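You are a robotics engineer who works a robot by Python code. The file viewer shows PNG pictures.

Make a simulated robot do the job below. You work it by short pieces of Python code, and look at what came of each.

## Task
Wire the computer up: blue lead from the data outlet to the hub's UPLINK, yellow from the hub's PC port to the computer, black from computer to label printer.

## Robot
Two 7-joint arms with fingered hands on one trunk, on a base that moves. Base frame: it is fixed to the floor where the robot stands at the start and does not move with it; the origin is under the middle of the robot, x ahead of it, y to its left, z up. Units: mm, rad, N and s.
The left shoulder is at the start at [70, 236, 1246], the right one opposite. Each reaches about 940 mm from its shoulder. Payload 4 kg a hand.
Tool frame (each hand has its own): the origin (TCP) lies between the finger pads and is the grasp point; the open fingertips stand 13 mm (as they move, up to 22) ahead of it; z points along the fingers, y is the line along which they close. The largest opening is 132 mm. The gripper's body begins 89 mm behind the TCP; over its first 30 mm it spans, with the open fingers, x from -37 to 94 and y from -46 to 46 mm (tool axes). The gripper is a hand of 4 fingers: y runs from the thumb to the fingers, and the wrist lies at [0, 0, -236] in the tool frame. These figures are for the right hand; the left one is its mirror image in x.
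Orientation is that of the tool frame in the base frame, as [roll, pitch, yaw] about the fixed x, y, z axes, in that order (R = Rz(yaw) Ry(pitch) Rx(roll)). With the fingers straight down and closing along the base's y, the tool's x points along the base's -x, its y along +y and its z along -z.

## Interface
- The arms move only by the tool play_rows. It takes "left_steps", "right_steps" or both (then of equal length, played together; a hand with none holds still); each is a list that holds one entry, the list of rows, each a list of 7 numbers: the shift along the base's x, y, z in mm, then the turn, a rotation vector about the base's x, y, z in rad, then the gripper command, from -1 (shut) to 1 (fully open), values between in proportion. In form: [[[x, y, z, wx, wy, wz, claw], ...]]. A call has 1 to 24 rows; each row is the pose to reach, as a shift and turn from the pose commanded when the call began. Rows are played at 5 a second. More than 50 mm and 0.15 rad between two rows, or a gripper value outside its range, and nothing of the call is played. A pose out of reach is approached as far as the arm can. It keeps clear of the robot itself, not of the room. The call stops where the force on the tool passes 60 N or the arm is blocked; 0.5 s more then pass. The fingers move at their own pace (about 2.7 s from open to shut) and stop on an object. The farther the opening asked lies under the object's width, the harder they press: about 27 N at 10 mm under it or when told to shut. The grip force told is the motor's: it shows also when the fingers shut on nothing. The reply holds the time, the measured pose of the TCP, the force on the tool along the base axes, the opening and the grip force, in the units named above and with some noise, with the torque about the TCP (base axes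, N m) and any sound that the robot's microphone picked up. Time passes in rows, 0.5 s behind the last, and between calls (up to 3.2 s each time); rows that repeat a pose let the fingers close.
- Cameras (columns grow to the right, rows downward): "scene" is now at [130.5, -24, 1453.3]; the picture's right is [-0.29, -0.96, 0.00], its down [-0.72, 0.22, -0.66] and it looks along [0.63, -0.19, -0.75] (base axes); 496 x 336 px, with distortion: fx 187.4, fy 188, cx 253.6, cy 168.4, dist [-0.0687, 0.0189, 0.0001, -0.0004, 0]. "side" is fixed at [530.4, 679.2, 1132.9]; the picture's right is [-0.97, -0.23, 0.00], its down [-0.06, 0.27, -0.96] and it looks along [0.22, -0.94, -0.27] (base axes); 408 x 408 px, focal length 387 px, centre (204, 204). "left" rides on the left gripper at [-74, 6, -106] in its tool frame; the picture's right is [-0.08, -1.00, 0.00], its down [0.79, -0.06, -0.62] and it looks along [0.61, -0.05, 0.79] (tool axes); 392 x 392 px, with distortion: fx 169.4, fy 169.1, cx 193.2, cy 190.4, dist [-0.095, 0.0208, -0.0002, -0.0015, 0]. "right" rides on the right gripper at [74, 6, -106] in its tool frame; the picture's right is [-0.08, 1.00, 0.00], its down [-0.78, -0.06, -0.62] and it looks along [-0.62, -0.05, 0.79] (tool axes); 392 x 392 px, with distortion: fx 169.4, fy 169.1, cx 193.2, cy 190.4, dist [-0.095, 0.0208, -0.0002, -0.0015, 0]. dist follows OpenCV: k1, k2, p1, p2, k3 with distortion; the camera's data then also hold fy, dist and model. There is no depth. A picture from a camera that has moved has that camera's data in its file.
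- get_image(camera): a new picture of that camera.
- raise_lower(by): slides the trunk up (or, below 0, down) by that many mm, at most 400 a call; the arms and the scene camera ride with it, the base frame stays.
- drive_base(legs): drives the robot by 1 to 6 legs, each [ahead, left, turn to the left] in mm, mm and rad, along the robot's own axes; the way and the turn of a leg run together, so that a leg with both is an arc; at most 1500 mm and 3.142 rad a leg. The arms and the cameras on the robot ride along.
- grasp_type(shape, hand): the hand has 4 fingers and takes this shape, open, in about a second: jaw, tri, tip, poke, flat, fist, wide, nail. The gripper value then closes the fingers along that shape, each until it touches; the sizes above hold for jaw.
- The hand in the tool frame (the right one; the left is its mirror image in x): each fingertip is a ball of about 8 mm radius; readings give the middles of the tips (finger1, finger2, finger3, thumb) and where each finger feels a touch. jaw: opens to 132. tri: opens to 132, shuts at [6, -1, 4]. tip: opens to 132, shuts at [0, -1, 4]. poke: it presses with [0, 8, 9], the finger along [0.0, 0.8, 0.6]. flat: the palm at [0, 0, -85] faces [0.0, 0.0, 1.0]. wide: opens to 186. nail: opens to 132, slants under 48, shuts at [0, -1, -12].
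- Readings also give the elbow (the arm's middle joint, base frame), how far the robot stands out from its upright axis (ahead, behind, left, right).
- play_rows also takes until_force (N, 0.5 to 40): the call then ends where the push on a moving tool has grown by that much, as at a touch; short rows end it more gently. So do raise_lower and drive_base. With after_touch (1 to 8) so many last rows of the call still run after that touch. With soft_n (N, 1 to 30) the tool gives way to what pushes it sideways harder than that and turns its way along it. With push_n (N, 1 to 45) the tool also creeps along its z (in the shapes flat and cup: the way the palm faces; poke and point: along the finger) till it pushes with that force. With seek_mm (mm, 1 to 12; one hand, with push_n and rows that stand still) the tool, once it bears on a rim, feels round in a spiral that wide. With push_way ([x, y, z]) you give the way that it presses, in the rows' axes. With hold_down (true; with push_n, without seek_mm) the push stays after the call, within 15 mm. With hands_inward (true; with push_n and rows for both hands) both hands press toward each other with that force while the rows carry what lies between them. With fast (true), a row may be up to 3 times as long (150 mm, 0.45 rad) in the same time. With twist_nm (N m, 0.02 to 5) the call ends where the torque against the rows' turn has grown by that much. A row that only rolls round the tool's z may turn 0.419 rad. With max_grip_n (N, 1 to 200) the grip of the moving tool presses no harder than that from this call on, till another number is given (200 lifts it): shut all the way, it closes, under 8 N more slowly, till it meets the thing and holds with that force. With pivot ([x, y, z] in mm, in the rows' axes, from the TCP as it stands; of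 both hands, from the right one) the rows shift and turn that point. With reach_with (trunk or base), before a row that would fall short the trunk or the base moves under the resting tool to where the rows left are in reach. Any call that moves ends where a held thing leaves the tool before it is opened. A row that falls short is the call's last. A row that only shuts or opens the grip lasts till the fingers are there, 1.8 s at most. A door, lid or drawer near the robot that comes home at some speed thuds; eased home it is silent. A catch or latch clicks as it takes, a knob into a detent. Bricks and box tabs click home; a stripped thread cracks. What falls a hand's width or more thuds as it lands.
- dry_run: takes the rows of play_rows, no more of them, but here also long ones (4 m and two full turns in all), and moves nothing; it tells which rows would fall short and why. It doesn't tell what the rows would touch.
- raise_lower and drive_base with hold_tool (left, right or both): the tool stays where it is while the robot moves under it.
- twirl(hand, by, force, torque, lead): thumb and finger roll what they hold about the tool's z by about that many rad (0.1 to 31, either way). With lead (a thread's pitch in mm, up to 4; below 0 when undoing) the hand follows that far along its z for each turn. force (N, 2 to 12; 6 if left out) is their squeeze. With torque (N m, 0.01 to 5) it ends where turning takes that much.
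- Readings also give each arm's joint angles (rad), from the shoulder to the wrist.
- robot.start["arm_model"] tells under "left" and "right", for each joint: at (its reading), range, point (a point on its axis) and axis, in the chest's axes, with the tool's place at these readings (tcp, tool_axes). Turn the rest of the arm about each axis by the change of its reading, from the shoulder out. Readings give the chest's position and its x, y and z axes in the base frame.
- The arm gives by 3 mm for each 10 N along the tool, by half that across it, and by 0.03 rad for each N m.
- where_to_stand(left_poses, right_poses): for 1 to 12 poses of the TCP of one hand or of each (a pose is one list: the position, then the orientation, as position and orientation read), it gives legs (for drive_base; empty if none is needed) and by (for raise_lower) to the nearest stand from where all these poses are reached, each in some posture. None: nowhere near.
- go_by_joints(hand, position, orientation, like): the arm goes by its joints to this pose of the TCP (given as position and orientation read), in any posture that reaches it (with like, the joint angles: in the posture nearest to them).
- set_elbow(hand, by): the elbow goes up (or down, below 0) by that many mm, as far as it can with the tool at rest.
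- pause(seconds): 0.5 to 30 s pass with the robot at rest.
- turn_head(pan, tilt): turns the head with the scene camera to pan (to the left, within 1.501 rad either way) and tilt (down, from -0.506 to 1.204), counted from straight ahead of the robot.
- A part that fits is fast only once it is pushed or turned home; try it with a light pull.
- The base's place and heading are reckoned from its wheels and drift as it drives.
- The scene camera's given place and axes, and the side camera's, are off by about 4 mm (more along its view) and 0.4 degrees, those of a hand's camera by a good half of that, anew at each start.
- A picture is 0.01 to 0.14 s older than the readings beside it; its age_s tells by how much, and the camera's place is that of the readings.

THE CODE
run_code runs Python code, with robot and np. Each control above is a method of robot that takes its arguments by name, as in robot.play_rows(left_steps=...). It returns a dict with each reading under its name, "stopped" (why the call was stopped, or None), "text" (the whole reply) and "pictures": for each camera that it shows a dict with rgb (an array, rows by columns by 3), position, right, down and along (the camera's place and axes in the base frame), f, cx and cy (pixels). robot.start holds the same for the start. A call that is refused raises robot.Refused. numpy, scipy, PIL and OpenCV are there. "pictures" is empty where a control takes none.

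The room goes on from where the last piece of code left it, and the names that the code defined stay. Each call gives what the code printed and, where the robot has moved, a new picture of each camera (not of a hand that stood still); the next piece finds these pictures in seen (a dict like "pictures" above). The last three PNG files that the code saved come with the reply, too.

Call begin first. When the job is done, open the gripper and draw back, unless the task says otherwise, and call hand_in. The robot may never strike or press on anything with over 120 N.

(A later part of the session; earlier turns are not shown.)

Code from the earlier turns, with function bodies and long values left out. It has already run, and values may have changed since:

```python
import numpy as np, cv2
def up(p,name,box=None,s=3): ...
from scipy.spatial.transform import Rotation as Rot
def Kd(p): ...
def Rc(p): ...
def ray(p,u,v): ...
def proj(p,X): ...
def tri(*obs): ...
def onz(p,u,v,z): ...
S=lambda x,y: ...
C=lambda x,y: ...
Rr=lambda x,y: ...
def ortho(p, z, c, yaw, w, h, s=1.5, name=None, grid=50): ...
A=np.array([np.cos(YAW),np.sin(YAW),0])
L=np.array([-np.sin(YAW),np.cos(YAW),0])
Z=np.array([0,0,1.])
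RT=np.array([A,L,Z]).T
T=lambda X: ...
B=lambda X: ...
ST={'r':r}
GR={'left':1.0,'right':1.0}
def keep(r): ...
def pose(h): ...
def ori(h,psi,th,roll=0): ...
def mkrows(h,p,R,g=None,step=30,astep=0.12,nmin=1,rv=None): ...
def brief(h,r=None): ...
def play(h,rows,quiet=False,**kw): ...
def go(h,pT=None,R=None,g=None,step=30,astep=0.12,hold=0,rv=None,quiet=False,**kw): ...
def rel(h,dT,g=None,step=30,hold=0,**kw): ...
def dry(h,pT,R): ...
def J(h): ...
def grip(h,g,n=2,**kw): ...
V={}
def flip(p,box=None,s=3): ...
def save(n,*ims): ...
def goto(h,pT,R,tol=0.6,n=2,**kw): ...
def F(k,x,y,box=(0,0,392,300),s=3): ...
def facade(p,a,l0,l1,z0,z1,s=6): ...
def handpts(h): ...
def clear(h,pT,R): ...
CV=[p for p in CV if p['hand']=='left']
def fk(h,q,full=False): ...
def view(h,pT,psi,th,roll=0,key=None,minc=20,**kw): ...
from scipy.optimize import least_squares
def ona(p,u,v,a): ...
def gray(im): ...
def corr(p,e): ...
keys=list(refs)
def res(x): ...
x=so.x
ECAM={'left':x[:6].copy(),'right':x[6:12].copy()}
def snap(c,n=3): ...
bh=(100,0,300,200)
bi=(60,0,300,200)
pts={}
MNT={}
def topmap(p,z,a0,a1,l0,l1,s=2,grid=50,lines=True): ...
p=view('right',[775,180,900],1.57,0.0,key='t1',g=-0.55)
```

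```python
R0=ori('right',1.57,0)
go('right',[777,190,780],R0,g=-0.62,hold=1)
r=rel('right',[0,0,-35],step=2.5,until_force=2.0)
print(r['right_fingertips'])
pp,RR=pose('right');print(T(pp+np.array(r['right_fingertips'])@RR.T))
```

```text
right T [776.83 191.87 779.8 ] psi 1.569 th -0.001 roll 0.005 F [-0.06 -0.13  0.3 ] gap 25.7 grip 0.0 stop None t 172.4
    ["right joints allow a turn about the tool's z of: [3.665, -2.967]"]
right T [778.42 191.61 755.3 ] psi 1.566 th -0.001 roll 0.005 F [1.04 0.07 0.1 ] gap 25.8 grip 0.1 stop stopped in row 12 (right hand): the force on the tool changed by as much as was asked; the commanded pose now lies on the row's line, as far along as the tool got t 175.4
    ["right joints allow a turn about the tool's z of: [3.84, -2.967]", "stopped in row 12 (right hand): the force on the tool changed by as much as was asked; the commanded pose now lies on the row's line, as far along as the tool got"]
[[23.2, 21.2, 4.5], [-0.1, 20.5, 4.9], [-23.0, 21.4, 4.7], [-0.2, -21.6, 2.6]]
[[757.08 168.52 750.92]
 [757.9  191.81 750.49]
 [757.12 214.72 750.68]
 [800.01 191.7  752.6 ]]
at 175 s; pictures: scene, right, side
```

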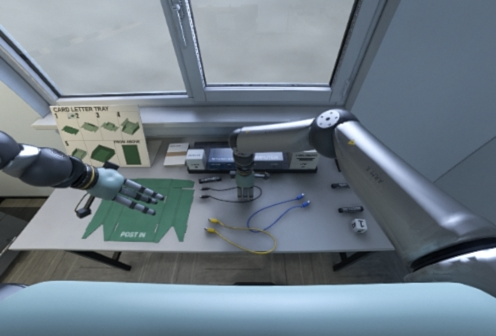

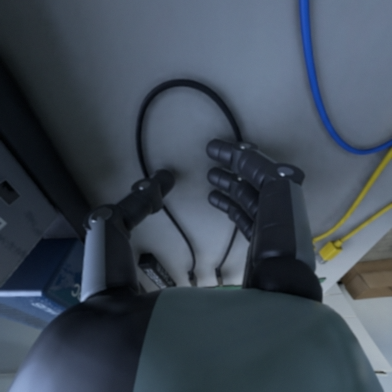

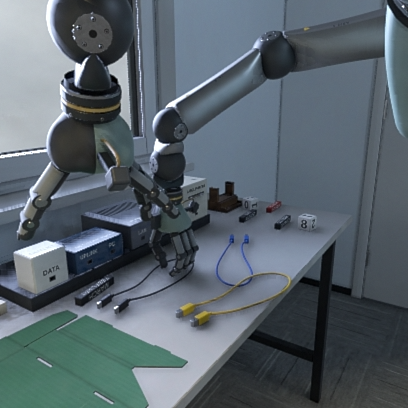

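```python
def brief(h,r=None):
    r=r or ST['r'];p,R=pose(h)
    zt=T(R[:,2]); y=T(R[:,1])*(1 if h=='right' else -1)
    psi=np.arctan2(-y[0],y[1]);F_=np.array([np.cos(psi),np.sin(psi),0])
    print(h,'T',T(p),'psi %.3f th %.3f roll %.3f'%(psi,np.arctan2(zt@F_,-zt[2]),np.arcsin(y[2])),'F',T(r[h+'_wrist_force']),'gap',r[h+'_finger_gap'],'grip',r[h+'_grasp_force'],'t',r['clock'])
    ex=[l[:260] for l in r['text'].split('\n') if not l.startswith(('left_','right_','clock','trunk tr','robot x','stands out','chest','head pan','left joints allow','right joints allow'))]
    if ex: print('   ',ex)
def tips(h):
    pp,RR=pose(h);return T(pp+np.array(ST['r'][h+'_fingertips'])@RR.T)
for i in range(6):
    r=rel('right',[0,0,-1],hold=3);print(tips('right')[:,2],[k for k in r if 'touch' in k or 'mean' in k])
    if r['right_wrist_force'][2]>1.5: break
print(r['text'])
```

```text
right T [778.07 191.69 754.5 ] psi 1.566 th -0.001 roll 0.003 F [1.14 0.1  1.3 ] gap 26.4 grip 0.2 t 176.2
[750.08 749.65 749.83 750.24] ['left_mean force', 'right_mean force', 'right_touch']
right T [778.51 191.65 754.2 ] psi 1.567 th 0.000 roll -0.001 F [-0.38 -0.99  4.6 ] gap 26.3 grip 0.0 t 177.1
[749.69 749.29 749.49 751.41] ['left_mean force', 'right_mean force', 'right_touch']
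clock: 177.1
left_position: [780.6, 263.5, 978.2]
left_orientation: [-3.141, -0.396, -0.862]
left_wrist_force: [0.6, 0.8, 0.4]
left_mean force: [-0.39, -0.18, 0.2]
left_ft_torque: [0.01, -0.01, 0.02]
left_finger_gap: 132.2
left_grasp_force: 0.1
left_shape: tip
left_fingertips: [[-23.7, 102.3, -11.9], [-0.5, 74.2, 6.2], [22.8, 101.9, -10.9], [-0.2, -76.2, 3.5]]
left_joint angles: [2.379, 1.66, -2.29, 2.347, -1.288, -0.068, 0.194]
left_elbow: [541.2, 585.6, 1240.0]
right_position: [796.4, -92.5, 754.2]
right_orientation: [-3.141, 0.0, -1.932]
right_wrist_force: [-0.7, -0.8, 4.6]
right_mean force: [0.32, -0.43, 4.62]
right_ft_torque: [-0.05, -0.11, -0.04]
right_finger_gap: 26.3
right_grasp_force: 0.0
right_shape: jaw
right_fingertips: [[23.2, 21.2, 4.5], [-0.1, 20.5, 4.9], [-23.0, 21.4, 4.7], [-0.3, -22.1, 2.8]]
right_touch: [-, -, -, [0.2, -24.7, 14.1]]
right_joint angles: [1.485, -0.127, -2.187, 1.054, -0.991, 0.206, -0.295]
right_elbow: [588.1, -231.2, 1213.8]
right joints allow a turn about the tool's z of: [3.84, -2.967]
trunk travel left (down, up): [-739.0, 201.0]
robot x, y, heading: [265.6, 68.7, -0.354]
stands out: [621.0, 288.0, 660.0, 298.0]
chest position: [266.6, 68.1, 1259.9]
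chest axes: [[0.9371, -0.349, -0.0027], [0.349, 0.9371, -0.002], [0.0032, 0.0009, 1.0]]
head pan, tilt: [0.002, 0.901]
at 177 s; pictures: scene, side
```

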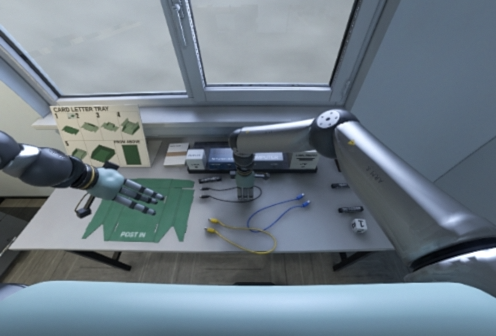

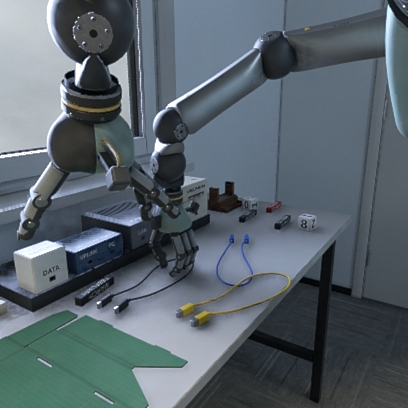

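```python
rel('right',[0,0,1.8],quiet=True)
r=go('right',[785,130,755.6],R0,step=10,until_force=5)
if not r['stopped']: r=go('right',[812,50,755.6],R0,step=10,until_force=5)
up(snap('side'),'a.png',(0,150,340,350),4)
```

```text
right T [784.03 130.2  755.1 ] psi 1.573 th -0.002 roll 0.006 F [-0.63 -0.02  0.  ] gap 26.3 grip 0.0 t 180.6
right T [812.07  49.3  756.1 ] psi 1.576 th -0.002 roll -0.004 F [-0.14  0.37  0.2 ] gap 26.3 grip 0.2 t 184.4
at 184 s; pictures: scene, right, side, a.png
```

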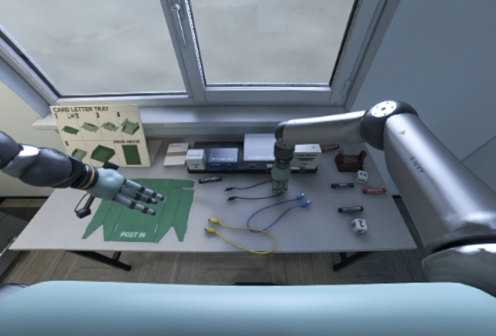

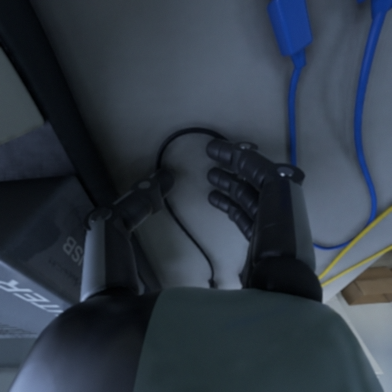

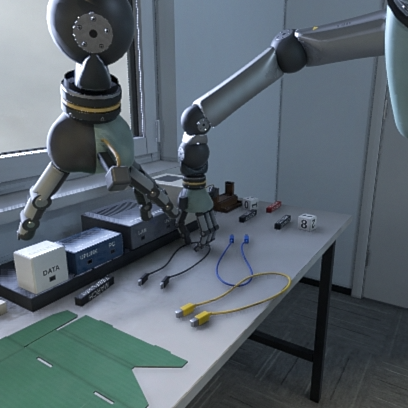

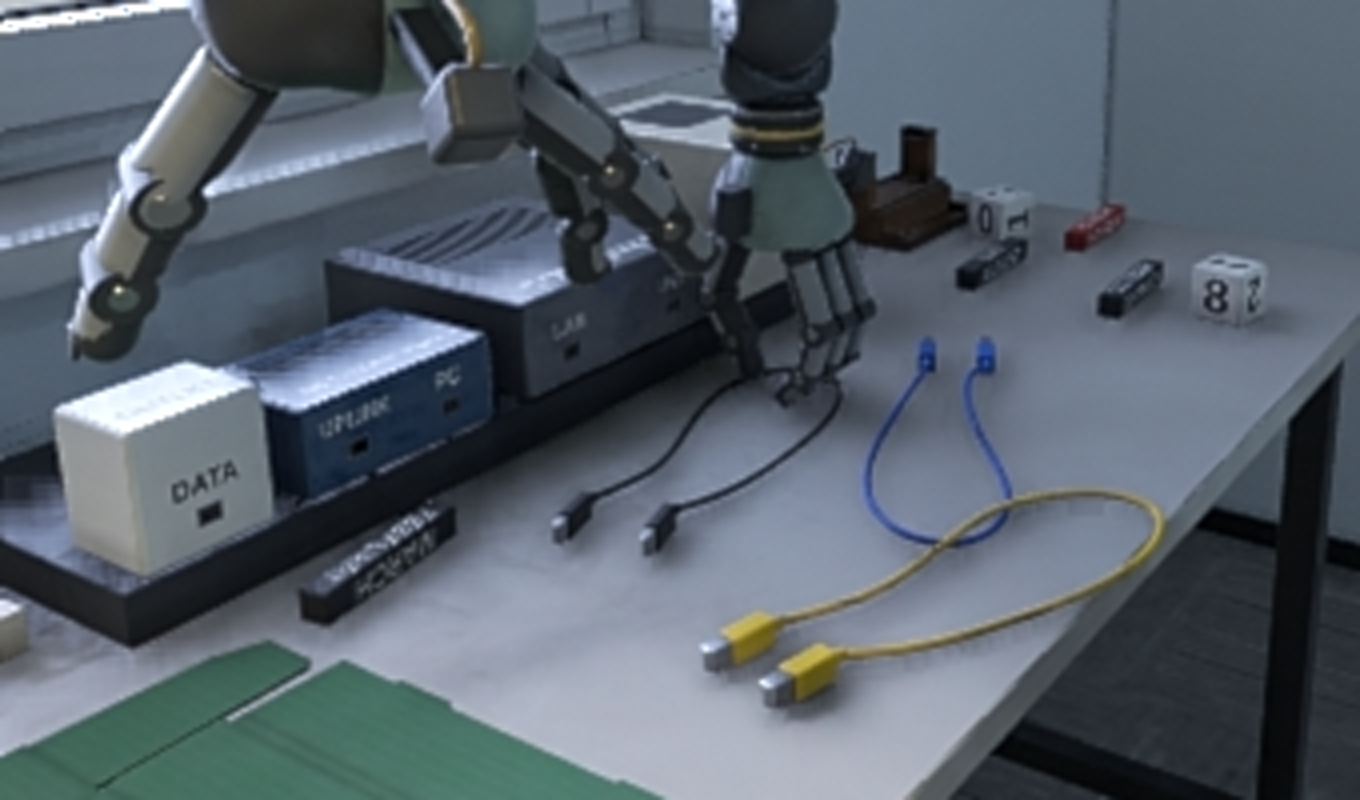

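```python
r=go('right',[820,0,755.6],R0,step=10,until_force=5)
if not r['stopped']: r=go('right',[820,-120,755.6],R0,step=10,until_force=5)
up(snap('side'),'a.png',(0,150,340,350),4)
```

```text
right T [817.13  30.59 755.3 ] psi 1.573 th -0.005 roll -0.007 F [-0.58 -1.6   2.7 ] gap 26.3 grip 0.0 t 186.0
    ["stopped in row 3 (right hand): the force on the tool changed by as much as was asked; the commanded pose now lies on the row's line, as far along as the tool got"]
at 186 s; pictures: scene, right, side, a.png
```

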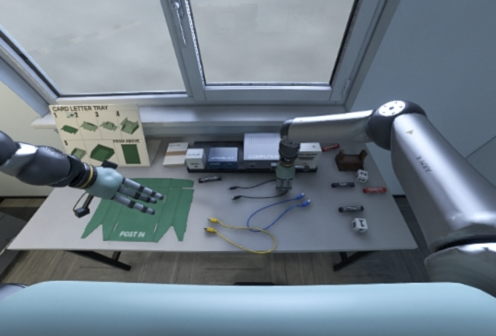

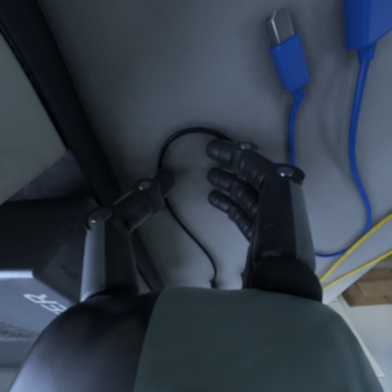

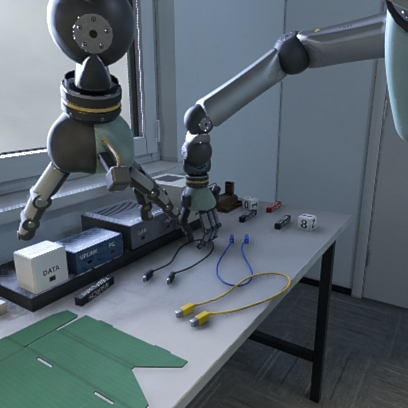

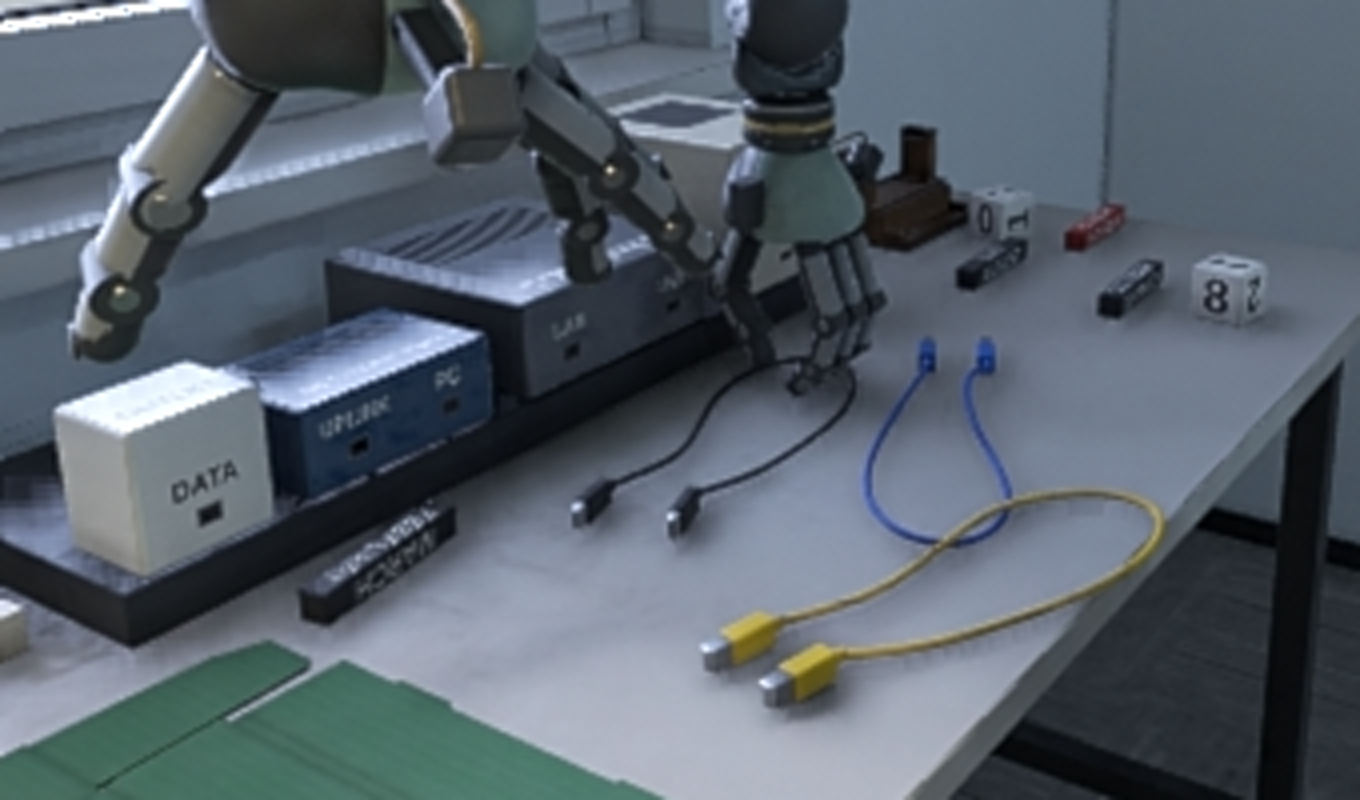

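```python
print(ST['r'].get('right_touch'))
rel('right',[0,0,1.2],hold=2);print(ST['r'].get('right_touch'))
r=rel('right',[2,-50,0],step=10,until_force=5)
if not r['stopped']: r=rel('right',[0,-100,0],step=10,until_force=5)
print(ST['r'].get('right_touch'))
up(snap('side'),'a.png',(0,150,340,350),4)
```

```text
None
right T [816.96  31.06 755.5 ] psi 1.575 th 0.003 roll -0.006 F [-0.48  0.14  0.6 ] gap 26.1 grip 0.0 t 186.8
None
right T [817.02 -19.19 757.5 ] psi 1.575 th 0.003 roll -0.006 F [-0.22  0.88  0.1 ] gap 26.1 grip 0.1 t 189.2
right T [817.08 -62.28 756.  ] psi 1.575 th 0.002 roll -0.006 F [ 0.44 -0.05  0.3 ] gap 26.9 grip 0.0 t 191.9
    ["stopped in row 6 (right hand): the force on the tool changed by as much as was asked; the commanded pose now lies on the row's line, as far along as the tool got"]
None
at 192 s; pictures: scene, right, side, a.png
```

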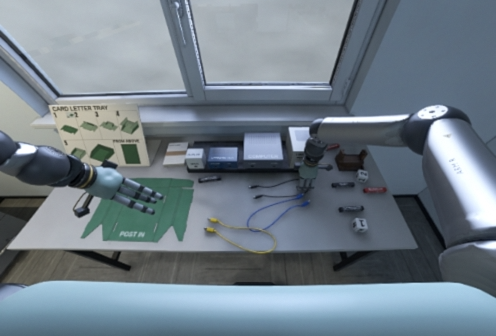

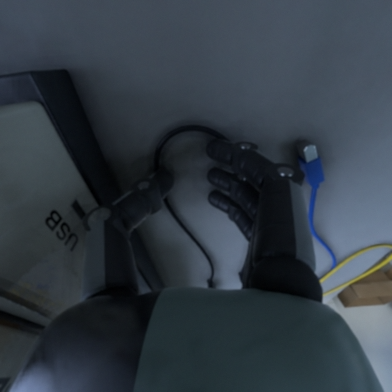

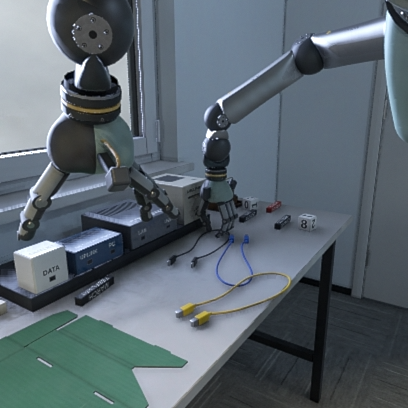

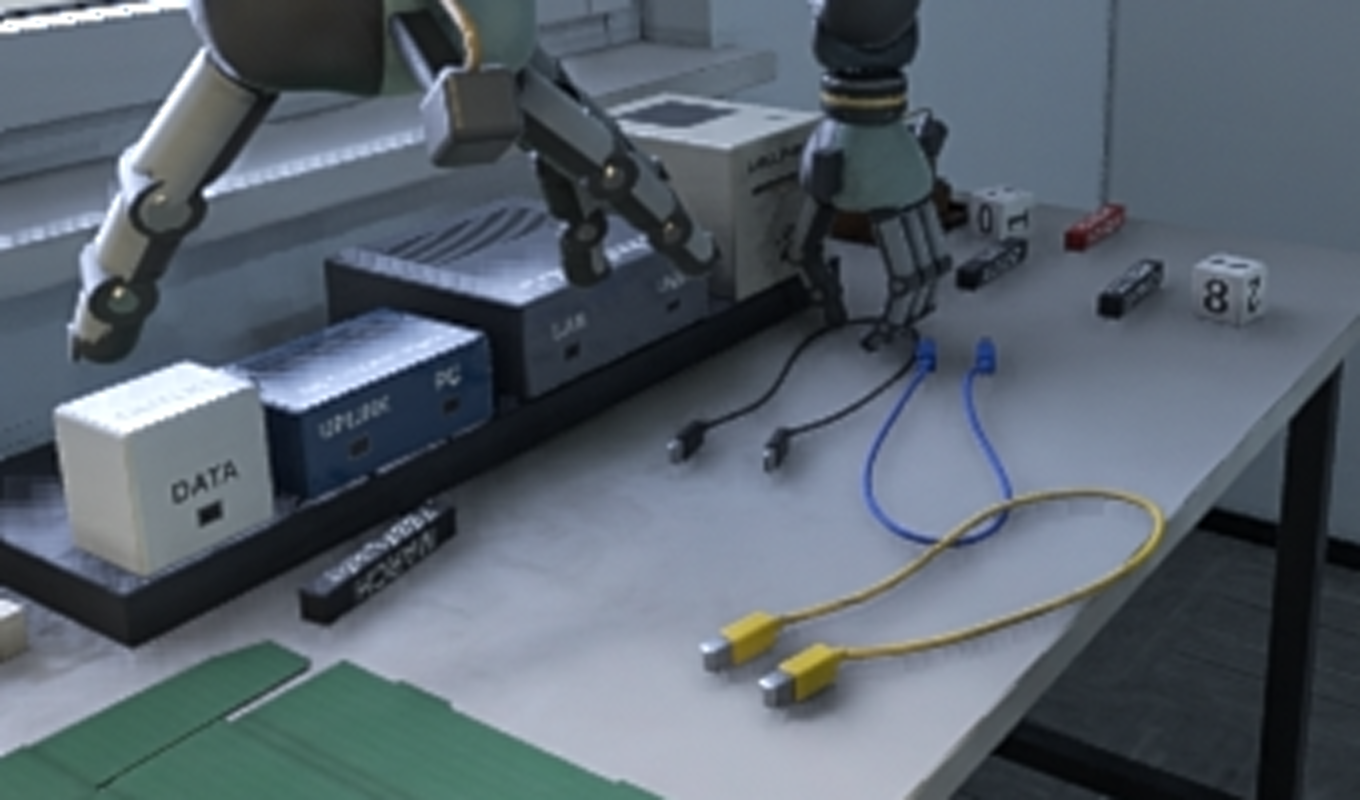

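```python
r=rel('right',[0,0,0.8],quiet=True)
r=rel('right',[2,-65,0],step=10,until_force=6)
rel('right',[0,6,0],quiet=True)
rel('right',[0,0,40],step=10)
go('right',[790,-40,900],R0,hold=3)
p=snap('right');V['t2']=p
save('a.png',topmap(p,742,560,900,-260,260,2.4))
```

```text
right T [ 819.51 -127.45  758.  ] psi 1.575 th 0.003 roll -0.006 F [-0.44  0.9   0.7 ] gap 24.5 grip 0.1 t 195.5
right T [ 819.54 -121.24  798.2 ] psi 1.575 th 0.003 roll -0.006 F [0.02 0.22 0.3 ] gap 24.5 grip 0.1 t 197.3
right T [788.74 -40.09 901.8 ] psi 1.567 th 0.003 roll 0.003 F [-0.11 -0.57 -0.2 ] gap 24.5 grip 0.0 t 198.9
at 199 s; pictures: scene, right, side, a.png
```

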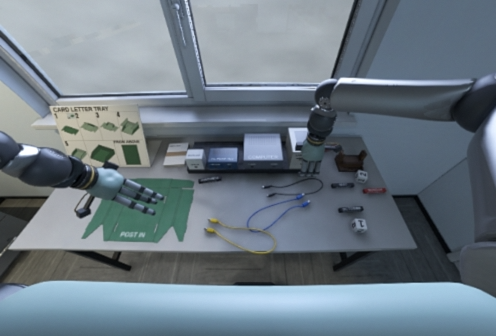

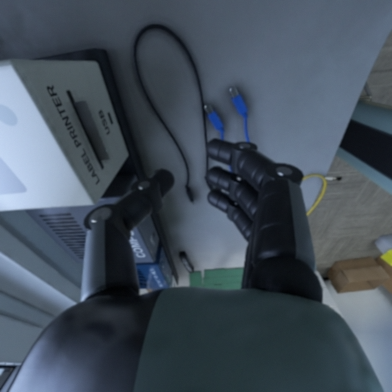

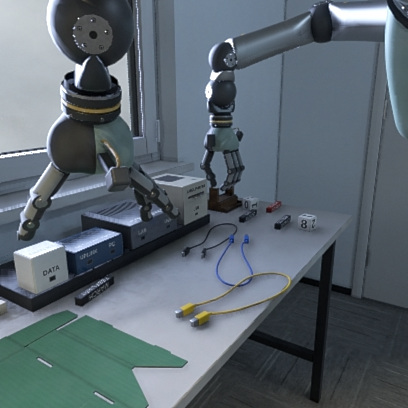

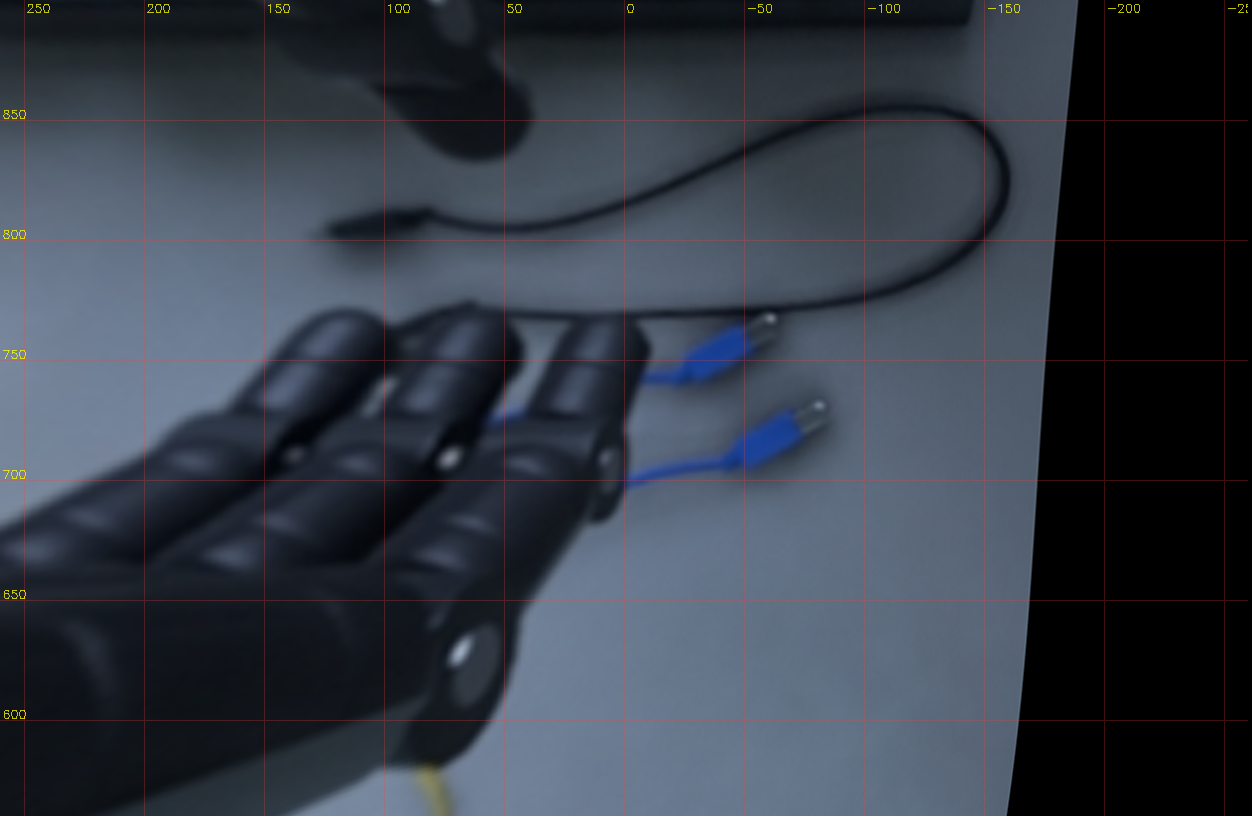

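```python
# plug pose: (origin T-frame = centre of body's front face, Rp columns = u (to tip), w (wide), n (thin)) in the table frame
DIM={'rj':dict(Lb=27.5,W=15.7,Tn=12,Lm=14,Wm=11.7,Tm=8),'usb':dict(Lb=28,W=16,Tn=8.5,Lm=12,Wm=12,Tm=4.5)}
def Rplug(psi,pitch=0,roll=0):
    return Rot.from_euler('ZYX',[psi,-pitch,roll]).as_matrix()   # roll=0: lying flat; pi/2: on edge
def boxv(u0,u1,W,Tn): return np.array([[u,w*W/2,n*Tn/2] for u in (u0,u1) for w in(-1,1) for n in(-1,1)])
EDG=[(i,j) for i in range(8) for j in range(i+1,8) if bin(i^j).count('1')==1]
def toB(X): return np.asarray(X)@RT.T
def crop(p,cT,half=35,s=8,flipit=None,gain=1.0):
    c=proj(p,B(cT));x0=int(round(c[0]))-half;y0=int(round(c[1]))-half
    flipit=('hand' in p) if flipit is None else flipit
    Mx=np.array([[s,0,-x0*s+(s-1)/2],[0,s,-y0*s+(s-1)/2]],float)
    if flipit: Mx=np.array([[-1,0,2*half*s-1],[0,-1,2*half*s-1]])@np.vstack([Mx,[0,0,1]])
    im=cv2.warpAffine(p['rgb'],Mx,(2*half*s,2*half*s),flags=cv2.INTER_CUBIC)
    if gain!=1: im=(255*(im/255.)**(1/gain)).astype(np.uint8)
    return im,Mx
def topix(Mx,uv): return np.atleast_2d(uv)@Mx[:,:2].T+Mx[:,2]
def unpix(Mx,xy): return np.linalg.solve(Mx[:,:2],np.array(xy,float)-Mx[:,2])
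def drawbox(im,Mx,p,Vx,col):
    q=topix(Mx,proj(p,toB(Vx)));cam=T(p['position']);c=Vx.mean(0)
    vis={}
    for b in range(3):
        for v in (0,1):
            fc=Vx[[i for i in range(8) if (i>>b)&1==v]].mean(0);vis[b,v]=(fc-c)@(cam-fc)>0
    for i,j in EDG:
        if any(vis[b,(i>>b)&1] for b in range(3) if not (i^j)>>b&1):
            cv2.line(im,tuple((q[i]*16).astype(int).tolist()),tuple((q[j]*16).astype(int).tolist()),col,1,cv2.LINE_AA,4)
def overlay(p,o,Rp,D,half=35,s=8,gain=1.0,extra=None):
    im,Mx=crop(p,o-Rp[:,0]*8,half,s,gain=gain)
    drawbox(im,Mx,p,o+boxv(-D['Lb'],0,D['W'],D['Tn'])@Rp.T,(255,60,60))
    drawbox(im,Mx,p,o+boxv(0,D['Lm'],D['Wm'],D['Tm'])@Rp.T,(60,255,60))
    if extra is not None:
        for e in topix(Mx,proj(p,toB(extra))): cv2.drawMarker(im,tuple(e.astype(int).tolist()),(255,0,255),0,10,1)
    return im,Mx
def cprob(p,col):
    im=p['rgb'].astype(np.float32)+3;r_,g_,b_=im[...,0],im[...,1],im[...,2]
    if col=='blue': return np.clip(((b_-r_)/(b_+r_)-0.17)/0.22,0,1)
    if col=='yellow': return np.clip((((r_+g_)/2-b_)/((r_+g_)/2+b_)+0.02)/0.35,0,1)
def rbox(u0,u1,W,Tn,r=1.2):
    c=boxv(u0+r,u1-r,W-2*r,Tn-2*r);sg=np.array([[a,b,c_] for a in(-1,1) for b in(-1,1) for c_ in(-1,1)],float)
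    ds=np.array([[1,0,0],[0,1,0],[0,0,1],[.707,.707,0],[.707,0,.707],[0,.707,.707],[.577,.577,.577]])
    return (c[:,None]+r*sg[:,None]*ds[None]).reshape(-1,3)
def sdf(q,G):
    h=cv2.convexHull(q.astype(np.float32),returnPoints=False)[:,0];h=q[h]
    e=np.roll(h,-1,0)-h;ln=np.linalg.norm(e,axis=1);k=ln>1e-3;nr=np.c_[e[k,1],-e[k,0]]/ln[k,None];h=h[k]
    if ((q.mean(0)-h)*nr).sum(1).mean()>0: nr=-nr
    return (G@nr.T-(h*nr).sum(1)).max(1)
def bootv(D):
    a=np.linspace(0,2*np.pi,10,endpoint=False);rb=D.get('rb',3.8)
    return np.r_[np.c_[np.full(10,-D['Lb']),rb*np.cos(a),rb*np.sin(a)],np.c_[np.full(10,-D['Lb']-8),(rb-.5)*np.cos(a),(rb-.5)*np.sin(a)]]
sig=lambda d,w:1/(1+np.exp(np.clip(d/w,-30,30)))
def fitplug(ps,o,Rp,D,col,free=(1,1,1,1,1,1),dims=(),masks=None,prior=(4,0.15)):
    D=dict(D);o=np.array(o,float);free=np.array(free,float)
    o0,R0_=o.copy(),Rp.copy();xx=np.zeros(6+len(dims))
    def unpack(x):
        D2=dict(D)
        for i,k in enumerate(dims): D2[k]=D[k]+x[6+i]
        return o0+R0_@(x[:3]*free[:3]),R0_@Rot.from_rotvec(x[3:6]*free[3:]/20).as_matrix(),D2
    for wdt,band in [(1.2,9),(0.6,4),(0.4,3)]:
        o1,R1,D1=unpack(xx);data=[]
        for ip,p in enumerate(ps):
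            q=proj(p,toB(o1+rbox(-D1['Lb'],0,D1['W'],D1['Tn'])@R1.T));lo=np.clip(q.min(0)-band-1,0,390).astype(int);hi=np.clip(q.max(0)+band+2,1,391).astype(int)
            G=np.array([(u,v) for v in range(lo[1],hi[1]) for u in range(lo[0],hi[0])],float);d=sdf(q,G);k=np.abs(d)<band
            if masks is not None and masks[ip] is not None: k&=~masks[ip][G[:,1].astype(int),G[:,0].astype(int)]
            G=G[k];pr=cprob(p,col) if isinstance(col,str) else col[ip]
            if wdt>1: pr=cv2.GaussianBlur(pr,(0,0),1.5)
            data.append((p,G,pr[G[:,1].astype(int),G[:,0].astype(int)]))
        def res(x):
            o1,R1,D1=unpack(x);out=[]
            for p,G,val in data:
                d=np.minimum(sdf(proj(p,toB(o1+rbox(-D1['Lb'],0,D1['W'],D1['Tn'])@R1.T)),G),sdf(proj(p,toB(o1+bootv(D1)@R1.T)),G))
                m=sig(d,wdt)
                if (T(p['position'])-o1)@R1[:,0]>0 and isinstance(col,str):
                    m=m*(1-sig(sdf(proj(p,toB(o1+rbox(0,D1['Lm'],D1['Wm'],D1['Tm'],1.5)@R1.T)),G),wdt))
                out.append(m-val)
            return np.r_[np.concatenate(out),x[:3]/prior[0],x[3:6]/20/prior[1],x[6:]/5]
        so=least_squares(res,xx,loss='soft_l1',f_scale=0.3,diff_step=None,x_scale=1.0,max_nfev=30);xx=so.x
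    o1,R1,D1=unpack(xx);return o1,R1,D1,float(np.sqrt(np.mean(so.fun**2)))
def pp_(o,Rp):
    e=Rot.from_matrix(Rp).as_euler('ZYX');print('plug o',o,'psi %.3f pitch %.3f roll %.3f'%(e[0],-e[1],e[2]))
ims=[]
for o,psi in [([758.5,-54,748],-1.1),([723.4,-72.5,748],-1.1)]:
    o,Rp,D,e=fitplug([V['h'],V['i'],V['g']],o,Rplug(psi,0,np.pi/2),DIM['rj'],'blue',dims=('Lb','W','Tn'));pp_(o,Rp);print(D,e)
    ims.append(np.hstack([overlay(V[k],o,Rp,D,35,7)[0] for k in 'hi']))
save('a.png',np.vstack(ims))
```

```text
plug o [758.54 -54.65 746.75] psi -1.102 pitch 0.080 roll 1.511
{'Lb': np.float64(26.533477584144585), 'W': np.float64(15.134211804927778), 'Tn': np.float64(11.87653805351641), 'Lm': 14, 'Wm': 11.7, 'Tm': 8} 0.17511680436348687
plug o [723.58 -73.46 747.13] psi -1.070 pitch 0.087 roll 1.560
{'Lb': np.float64(25.720389833687012), 'W': np.float64(16.650405236388487), 'Tn': np.float64(12.436318182854562), 'Lm': 14, 'Wm': 11.7, 'Tm': 8} 0.18811592899280993
at 199 s; pictures: a.png
```

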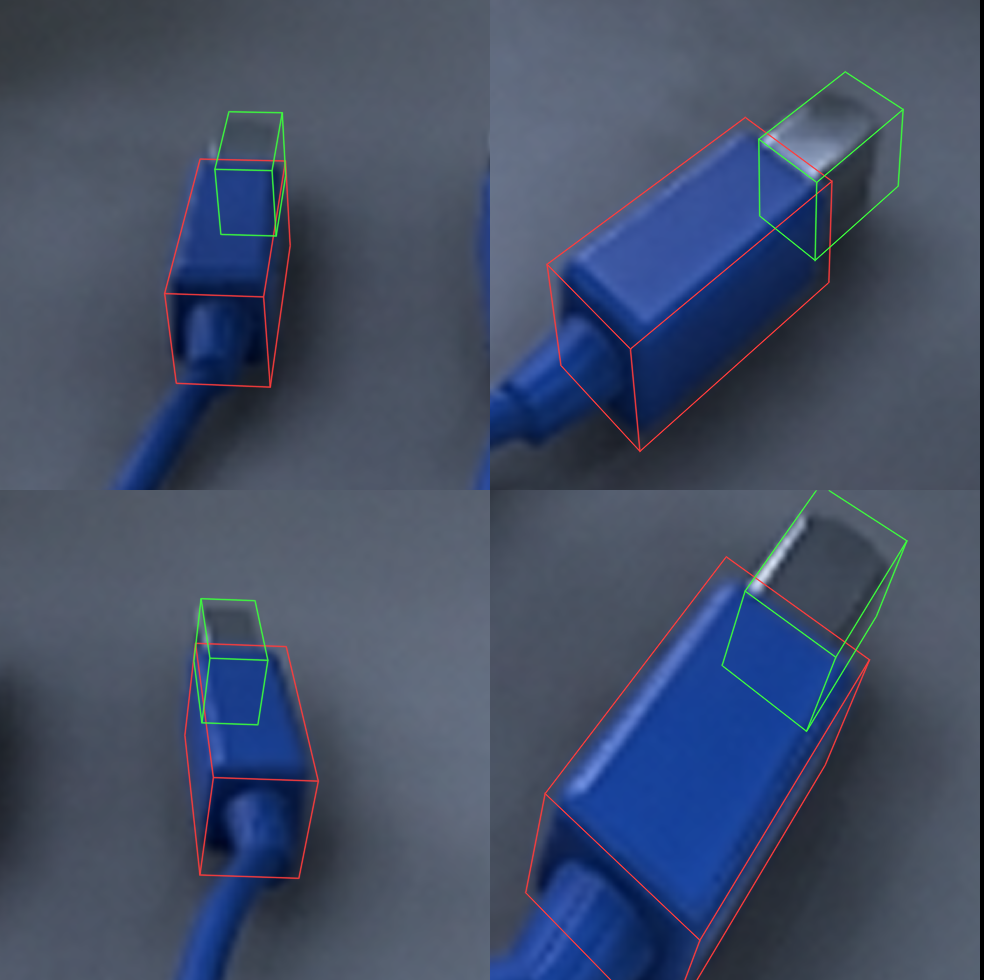

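```python
DIM['rj']=dict(Lb=26,W=15,Tn=11.3,Lm=12.5,Wm=11.7,Tm=8)
go('right',[664,118,800],R0,hold=1)
rel('right',[0,0,-32],step=10,hold=1)
p=snap('right');save('a.png',flip(p,(60,40,340,300),3))
z=T(pose('right')[0])[2]
r=rel('right',[0,0,757.5-z],step=3,until_force=4)
```

```text
right T [663.74 119.92 798.8 ] psi 1.570 th -0.002 roll -0.001 F [ 0.7  -0.17 -0.6 ] gap 24.5 grip 0.1 t 201.1
right T [664.56 120.01 764.1 ] psi 1.570 th -0.002 roll -0.001 F [-0.48  0.14  0.  ] gap 24.5 grip 0.2 t 202.3
right T [665.84 118.88 758.2 ] psi 1.570 th -0.002 roll -0.001 F [-0.09 -0.03  0.4 ] gap 24.5 grip 0.1 t 203.3
at 203 s; pictures: scene, right, side, a.png
```

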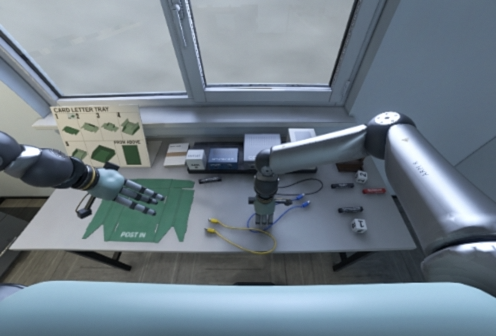

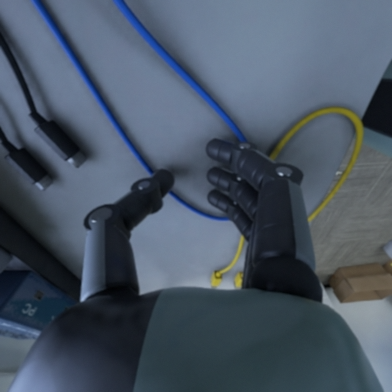

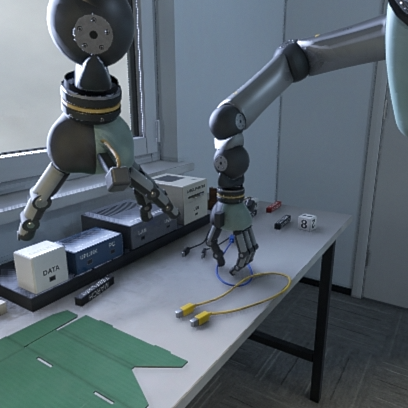

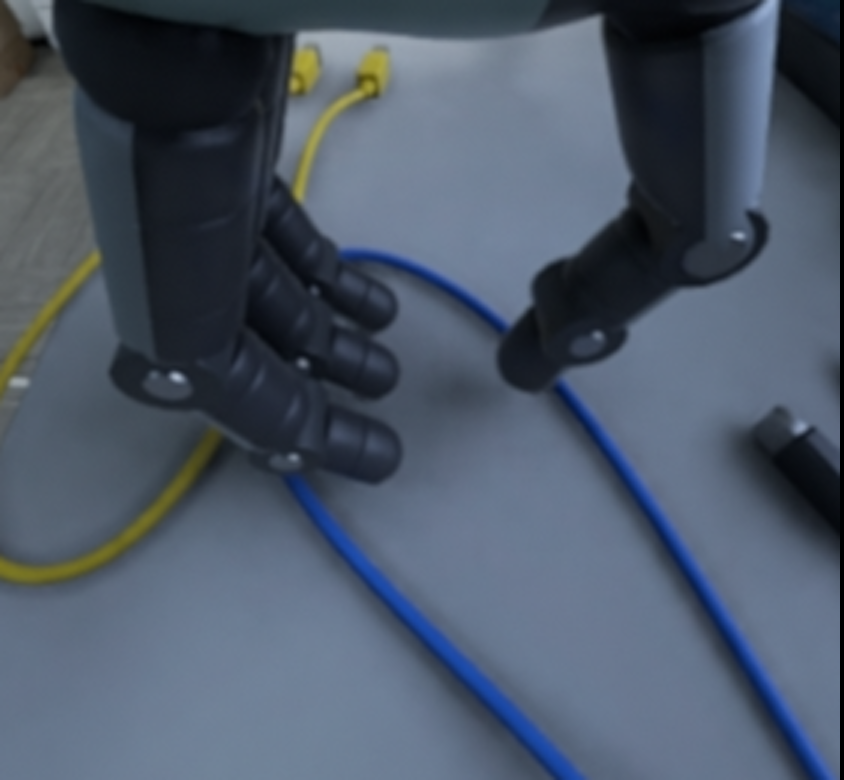

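```python
rel('right',[0,0,-1.2],quiet=True)
r=rel('right',[40,95,0],step=10,until_force=6)
up(snap('side'),'a.png',(0,150,340,350),4)
```

```text
right T [704.37 213.3  760.1 ] psi 1.570 th -0.002 roll -0.001 F [ 0.49 -0.46  0.1 ] gap 24.1 grip 0.1 t 208.4
at 208 s; pictures: scene, right, side, a.png
```

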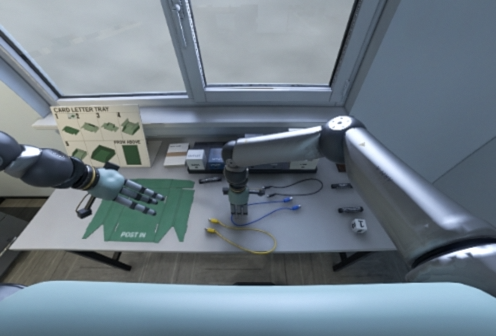

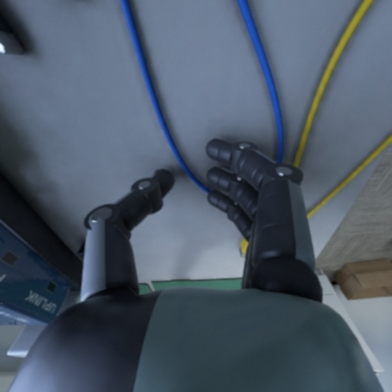

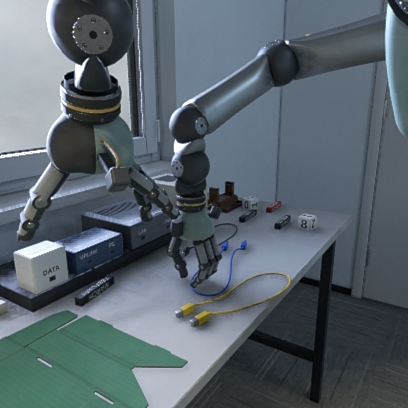

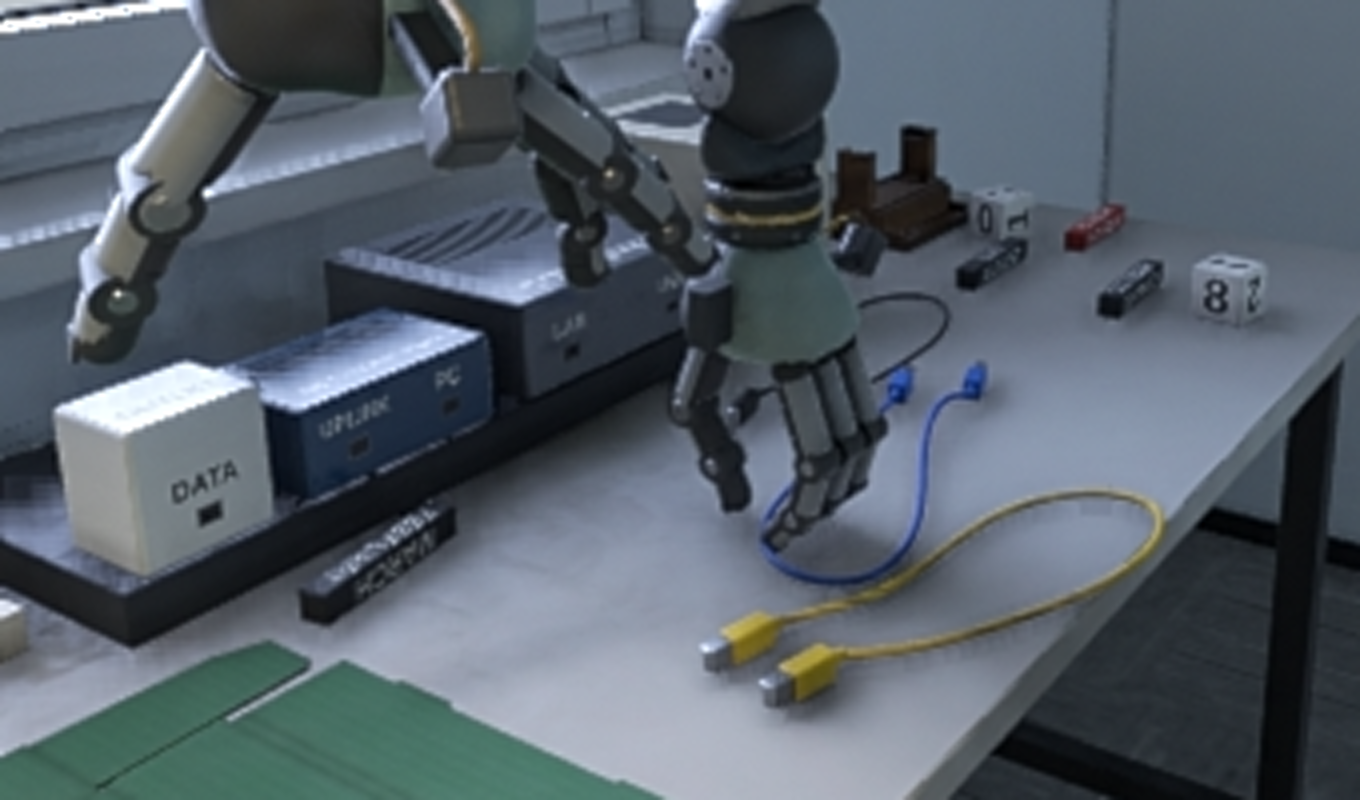

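```python
r=go('right',[705,213,757],R0,hold=1,until_force=4)
r=go('right',[750,270,757],R0,step=10,until_force=6)
r=go('right',[780,340,757],R0,step=10,until_force=6)
up(snap('side'),'a.png',(0,150,340,350),4)
```

```text
right T [706.3  214.13 755.7 ] psi 1.570 th -0.002 roll -0.001 F [-0.28 -0.1  -0.5 ] gap 24.7 grip 0.1 t 209.5
    ["stopped in row 2 (right hand): the force on the tool changed by as much as was asked; the commanded pose now lies on the row's line, as far along as the tool got"]
right T [748.83 269.8  758.5 ] psi 1.570 th -0.002 roll -0.001 F [ 1.29  0.27 -0.4 ] gap 24.3 grip 0.1 t 213.4
right T [760.04 291.81 758.3 ] psi 1.573 th 0.006 roll -0.004 F [-0.27  0.43  0.3 ] gap 24.3 grip 0.0 t 215.0
    ['right hand out of reach, approached as far as the arm can: row 3 (row 3: joint 2 at its end (1 is at the shoulder); short by 5.0 mm and 0.0 rad)']
at 215 s; pictures: scene, right, side, a.png
```

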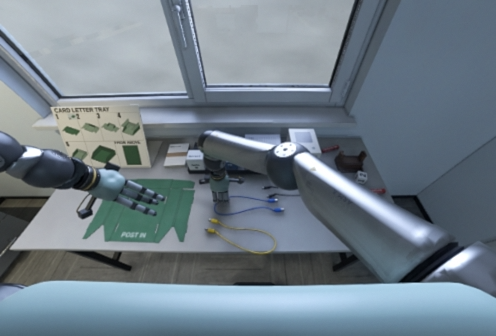

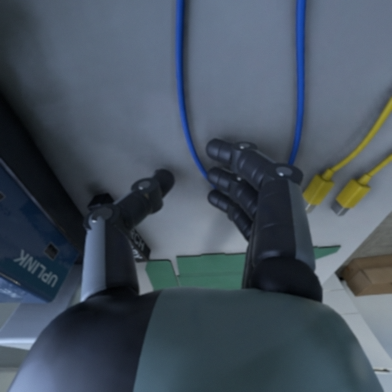

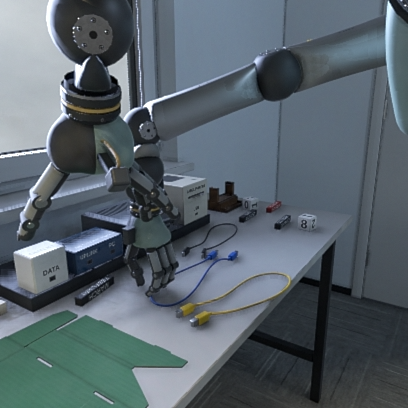

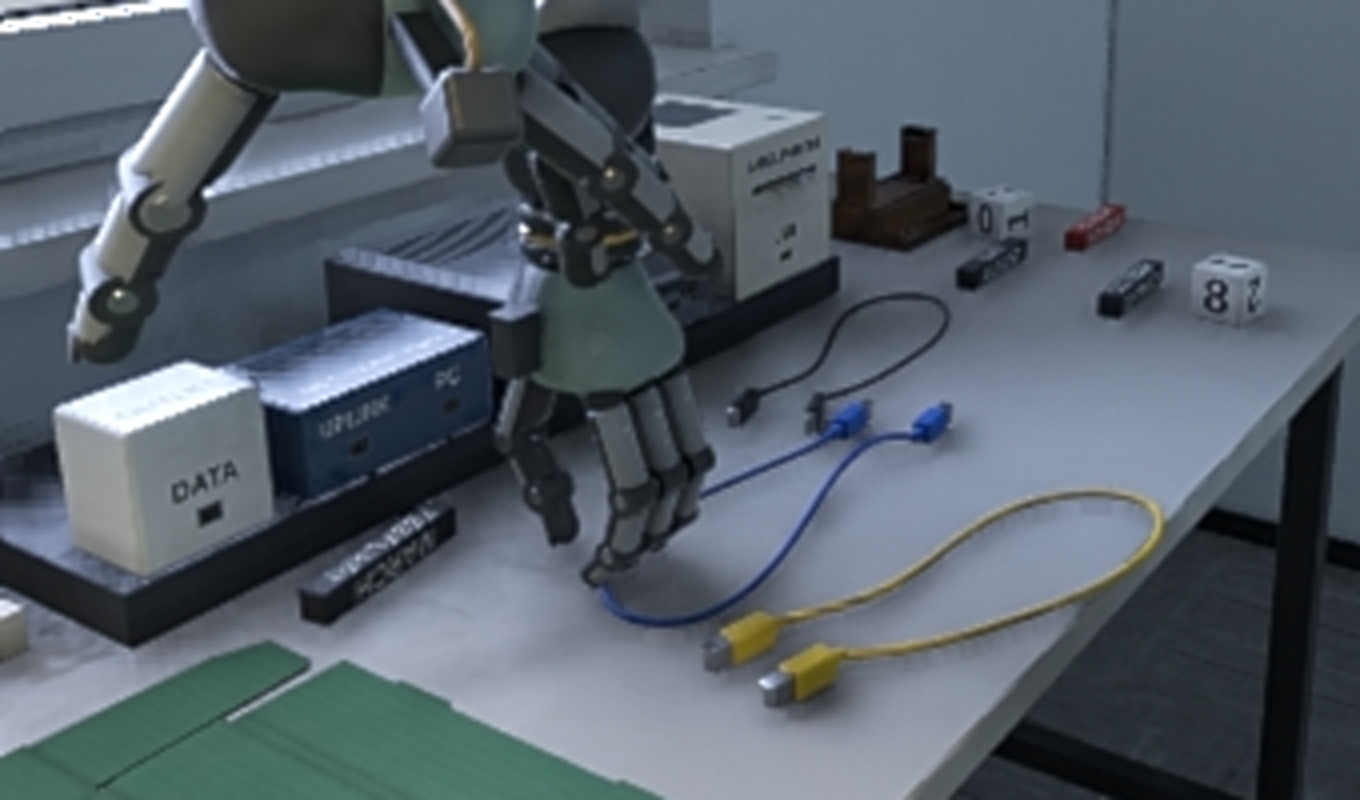

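```python
rel('right',[0,-15,40],step=10)
go('right',[740,180,850],ori('right',1.7,0.4),quiet=True)
keep(robot.grasp_type(shape='tip',hand='right'));GR['right']=1
p=view('right',[720,140,840],1.8,0.4,key='t3',g=0.2);J('right')
save('a.png',topmap(p,746,560,900,0,450,2.6))
```

```text
right T [758.1  275.28 799.5 ] psi 1.573 th 0.006 roll -0.005 F [-0.17  0.47  0.2 ] gap 24.3 grip 0.0 t 216.9
right [1.333, 0.497, -1.639, 1.635, -1.093, 0.031, -0.707] elbow [ 602.59 -216.89 1183.  ]
at 221 s; pictures: scene, right, side, a.png
```

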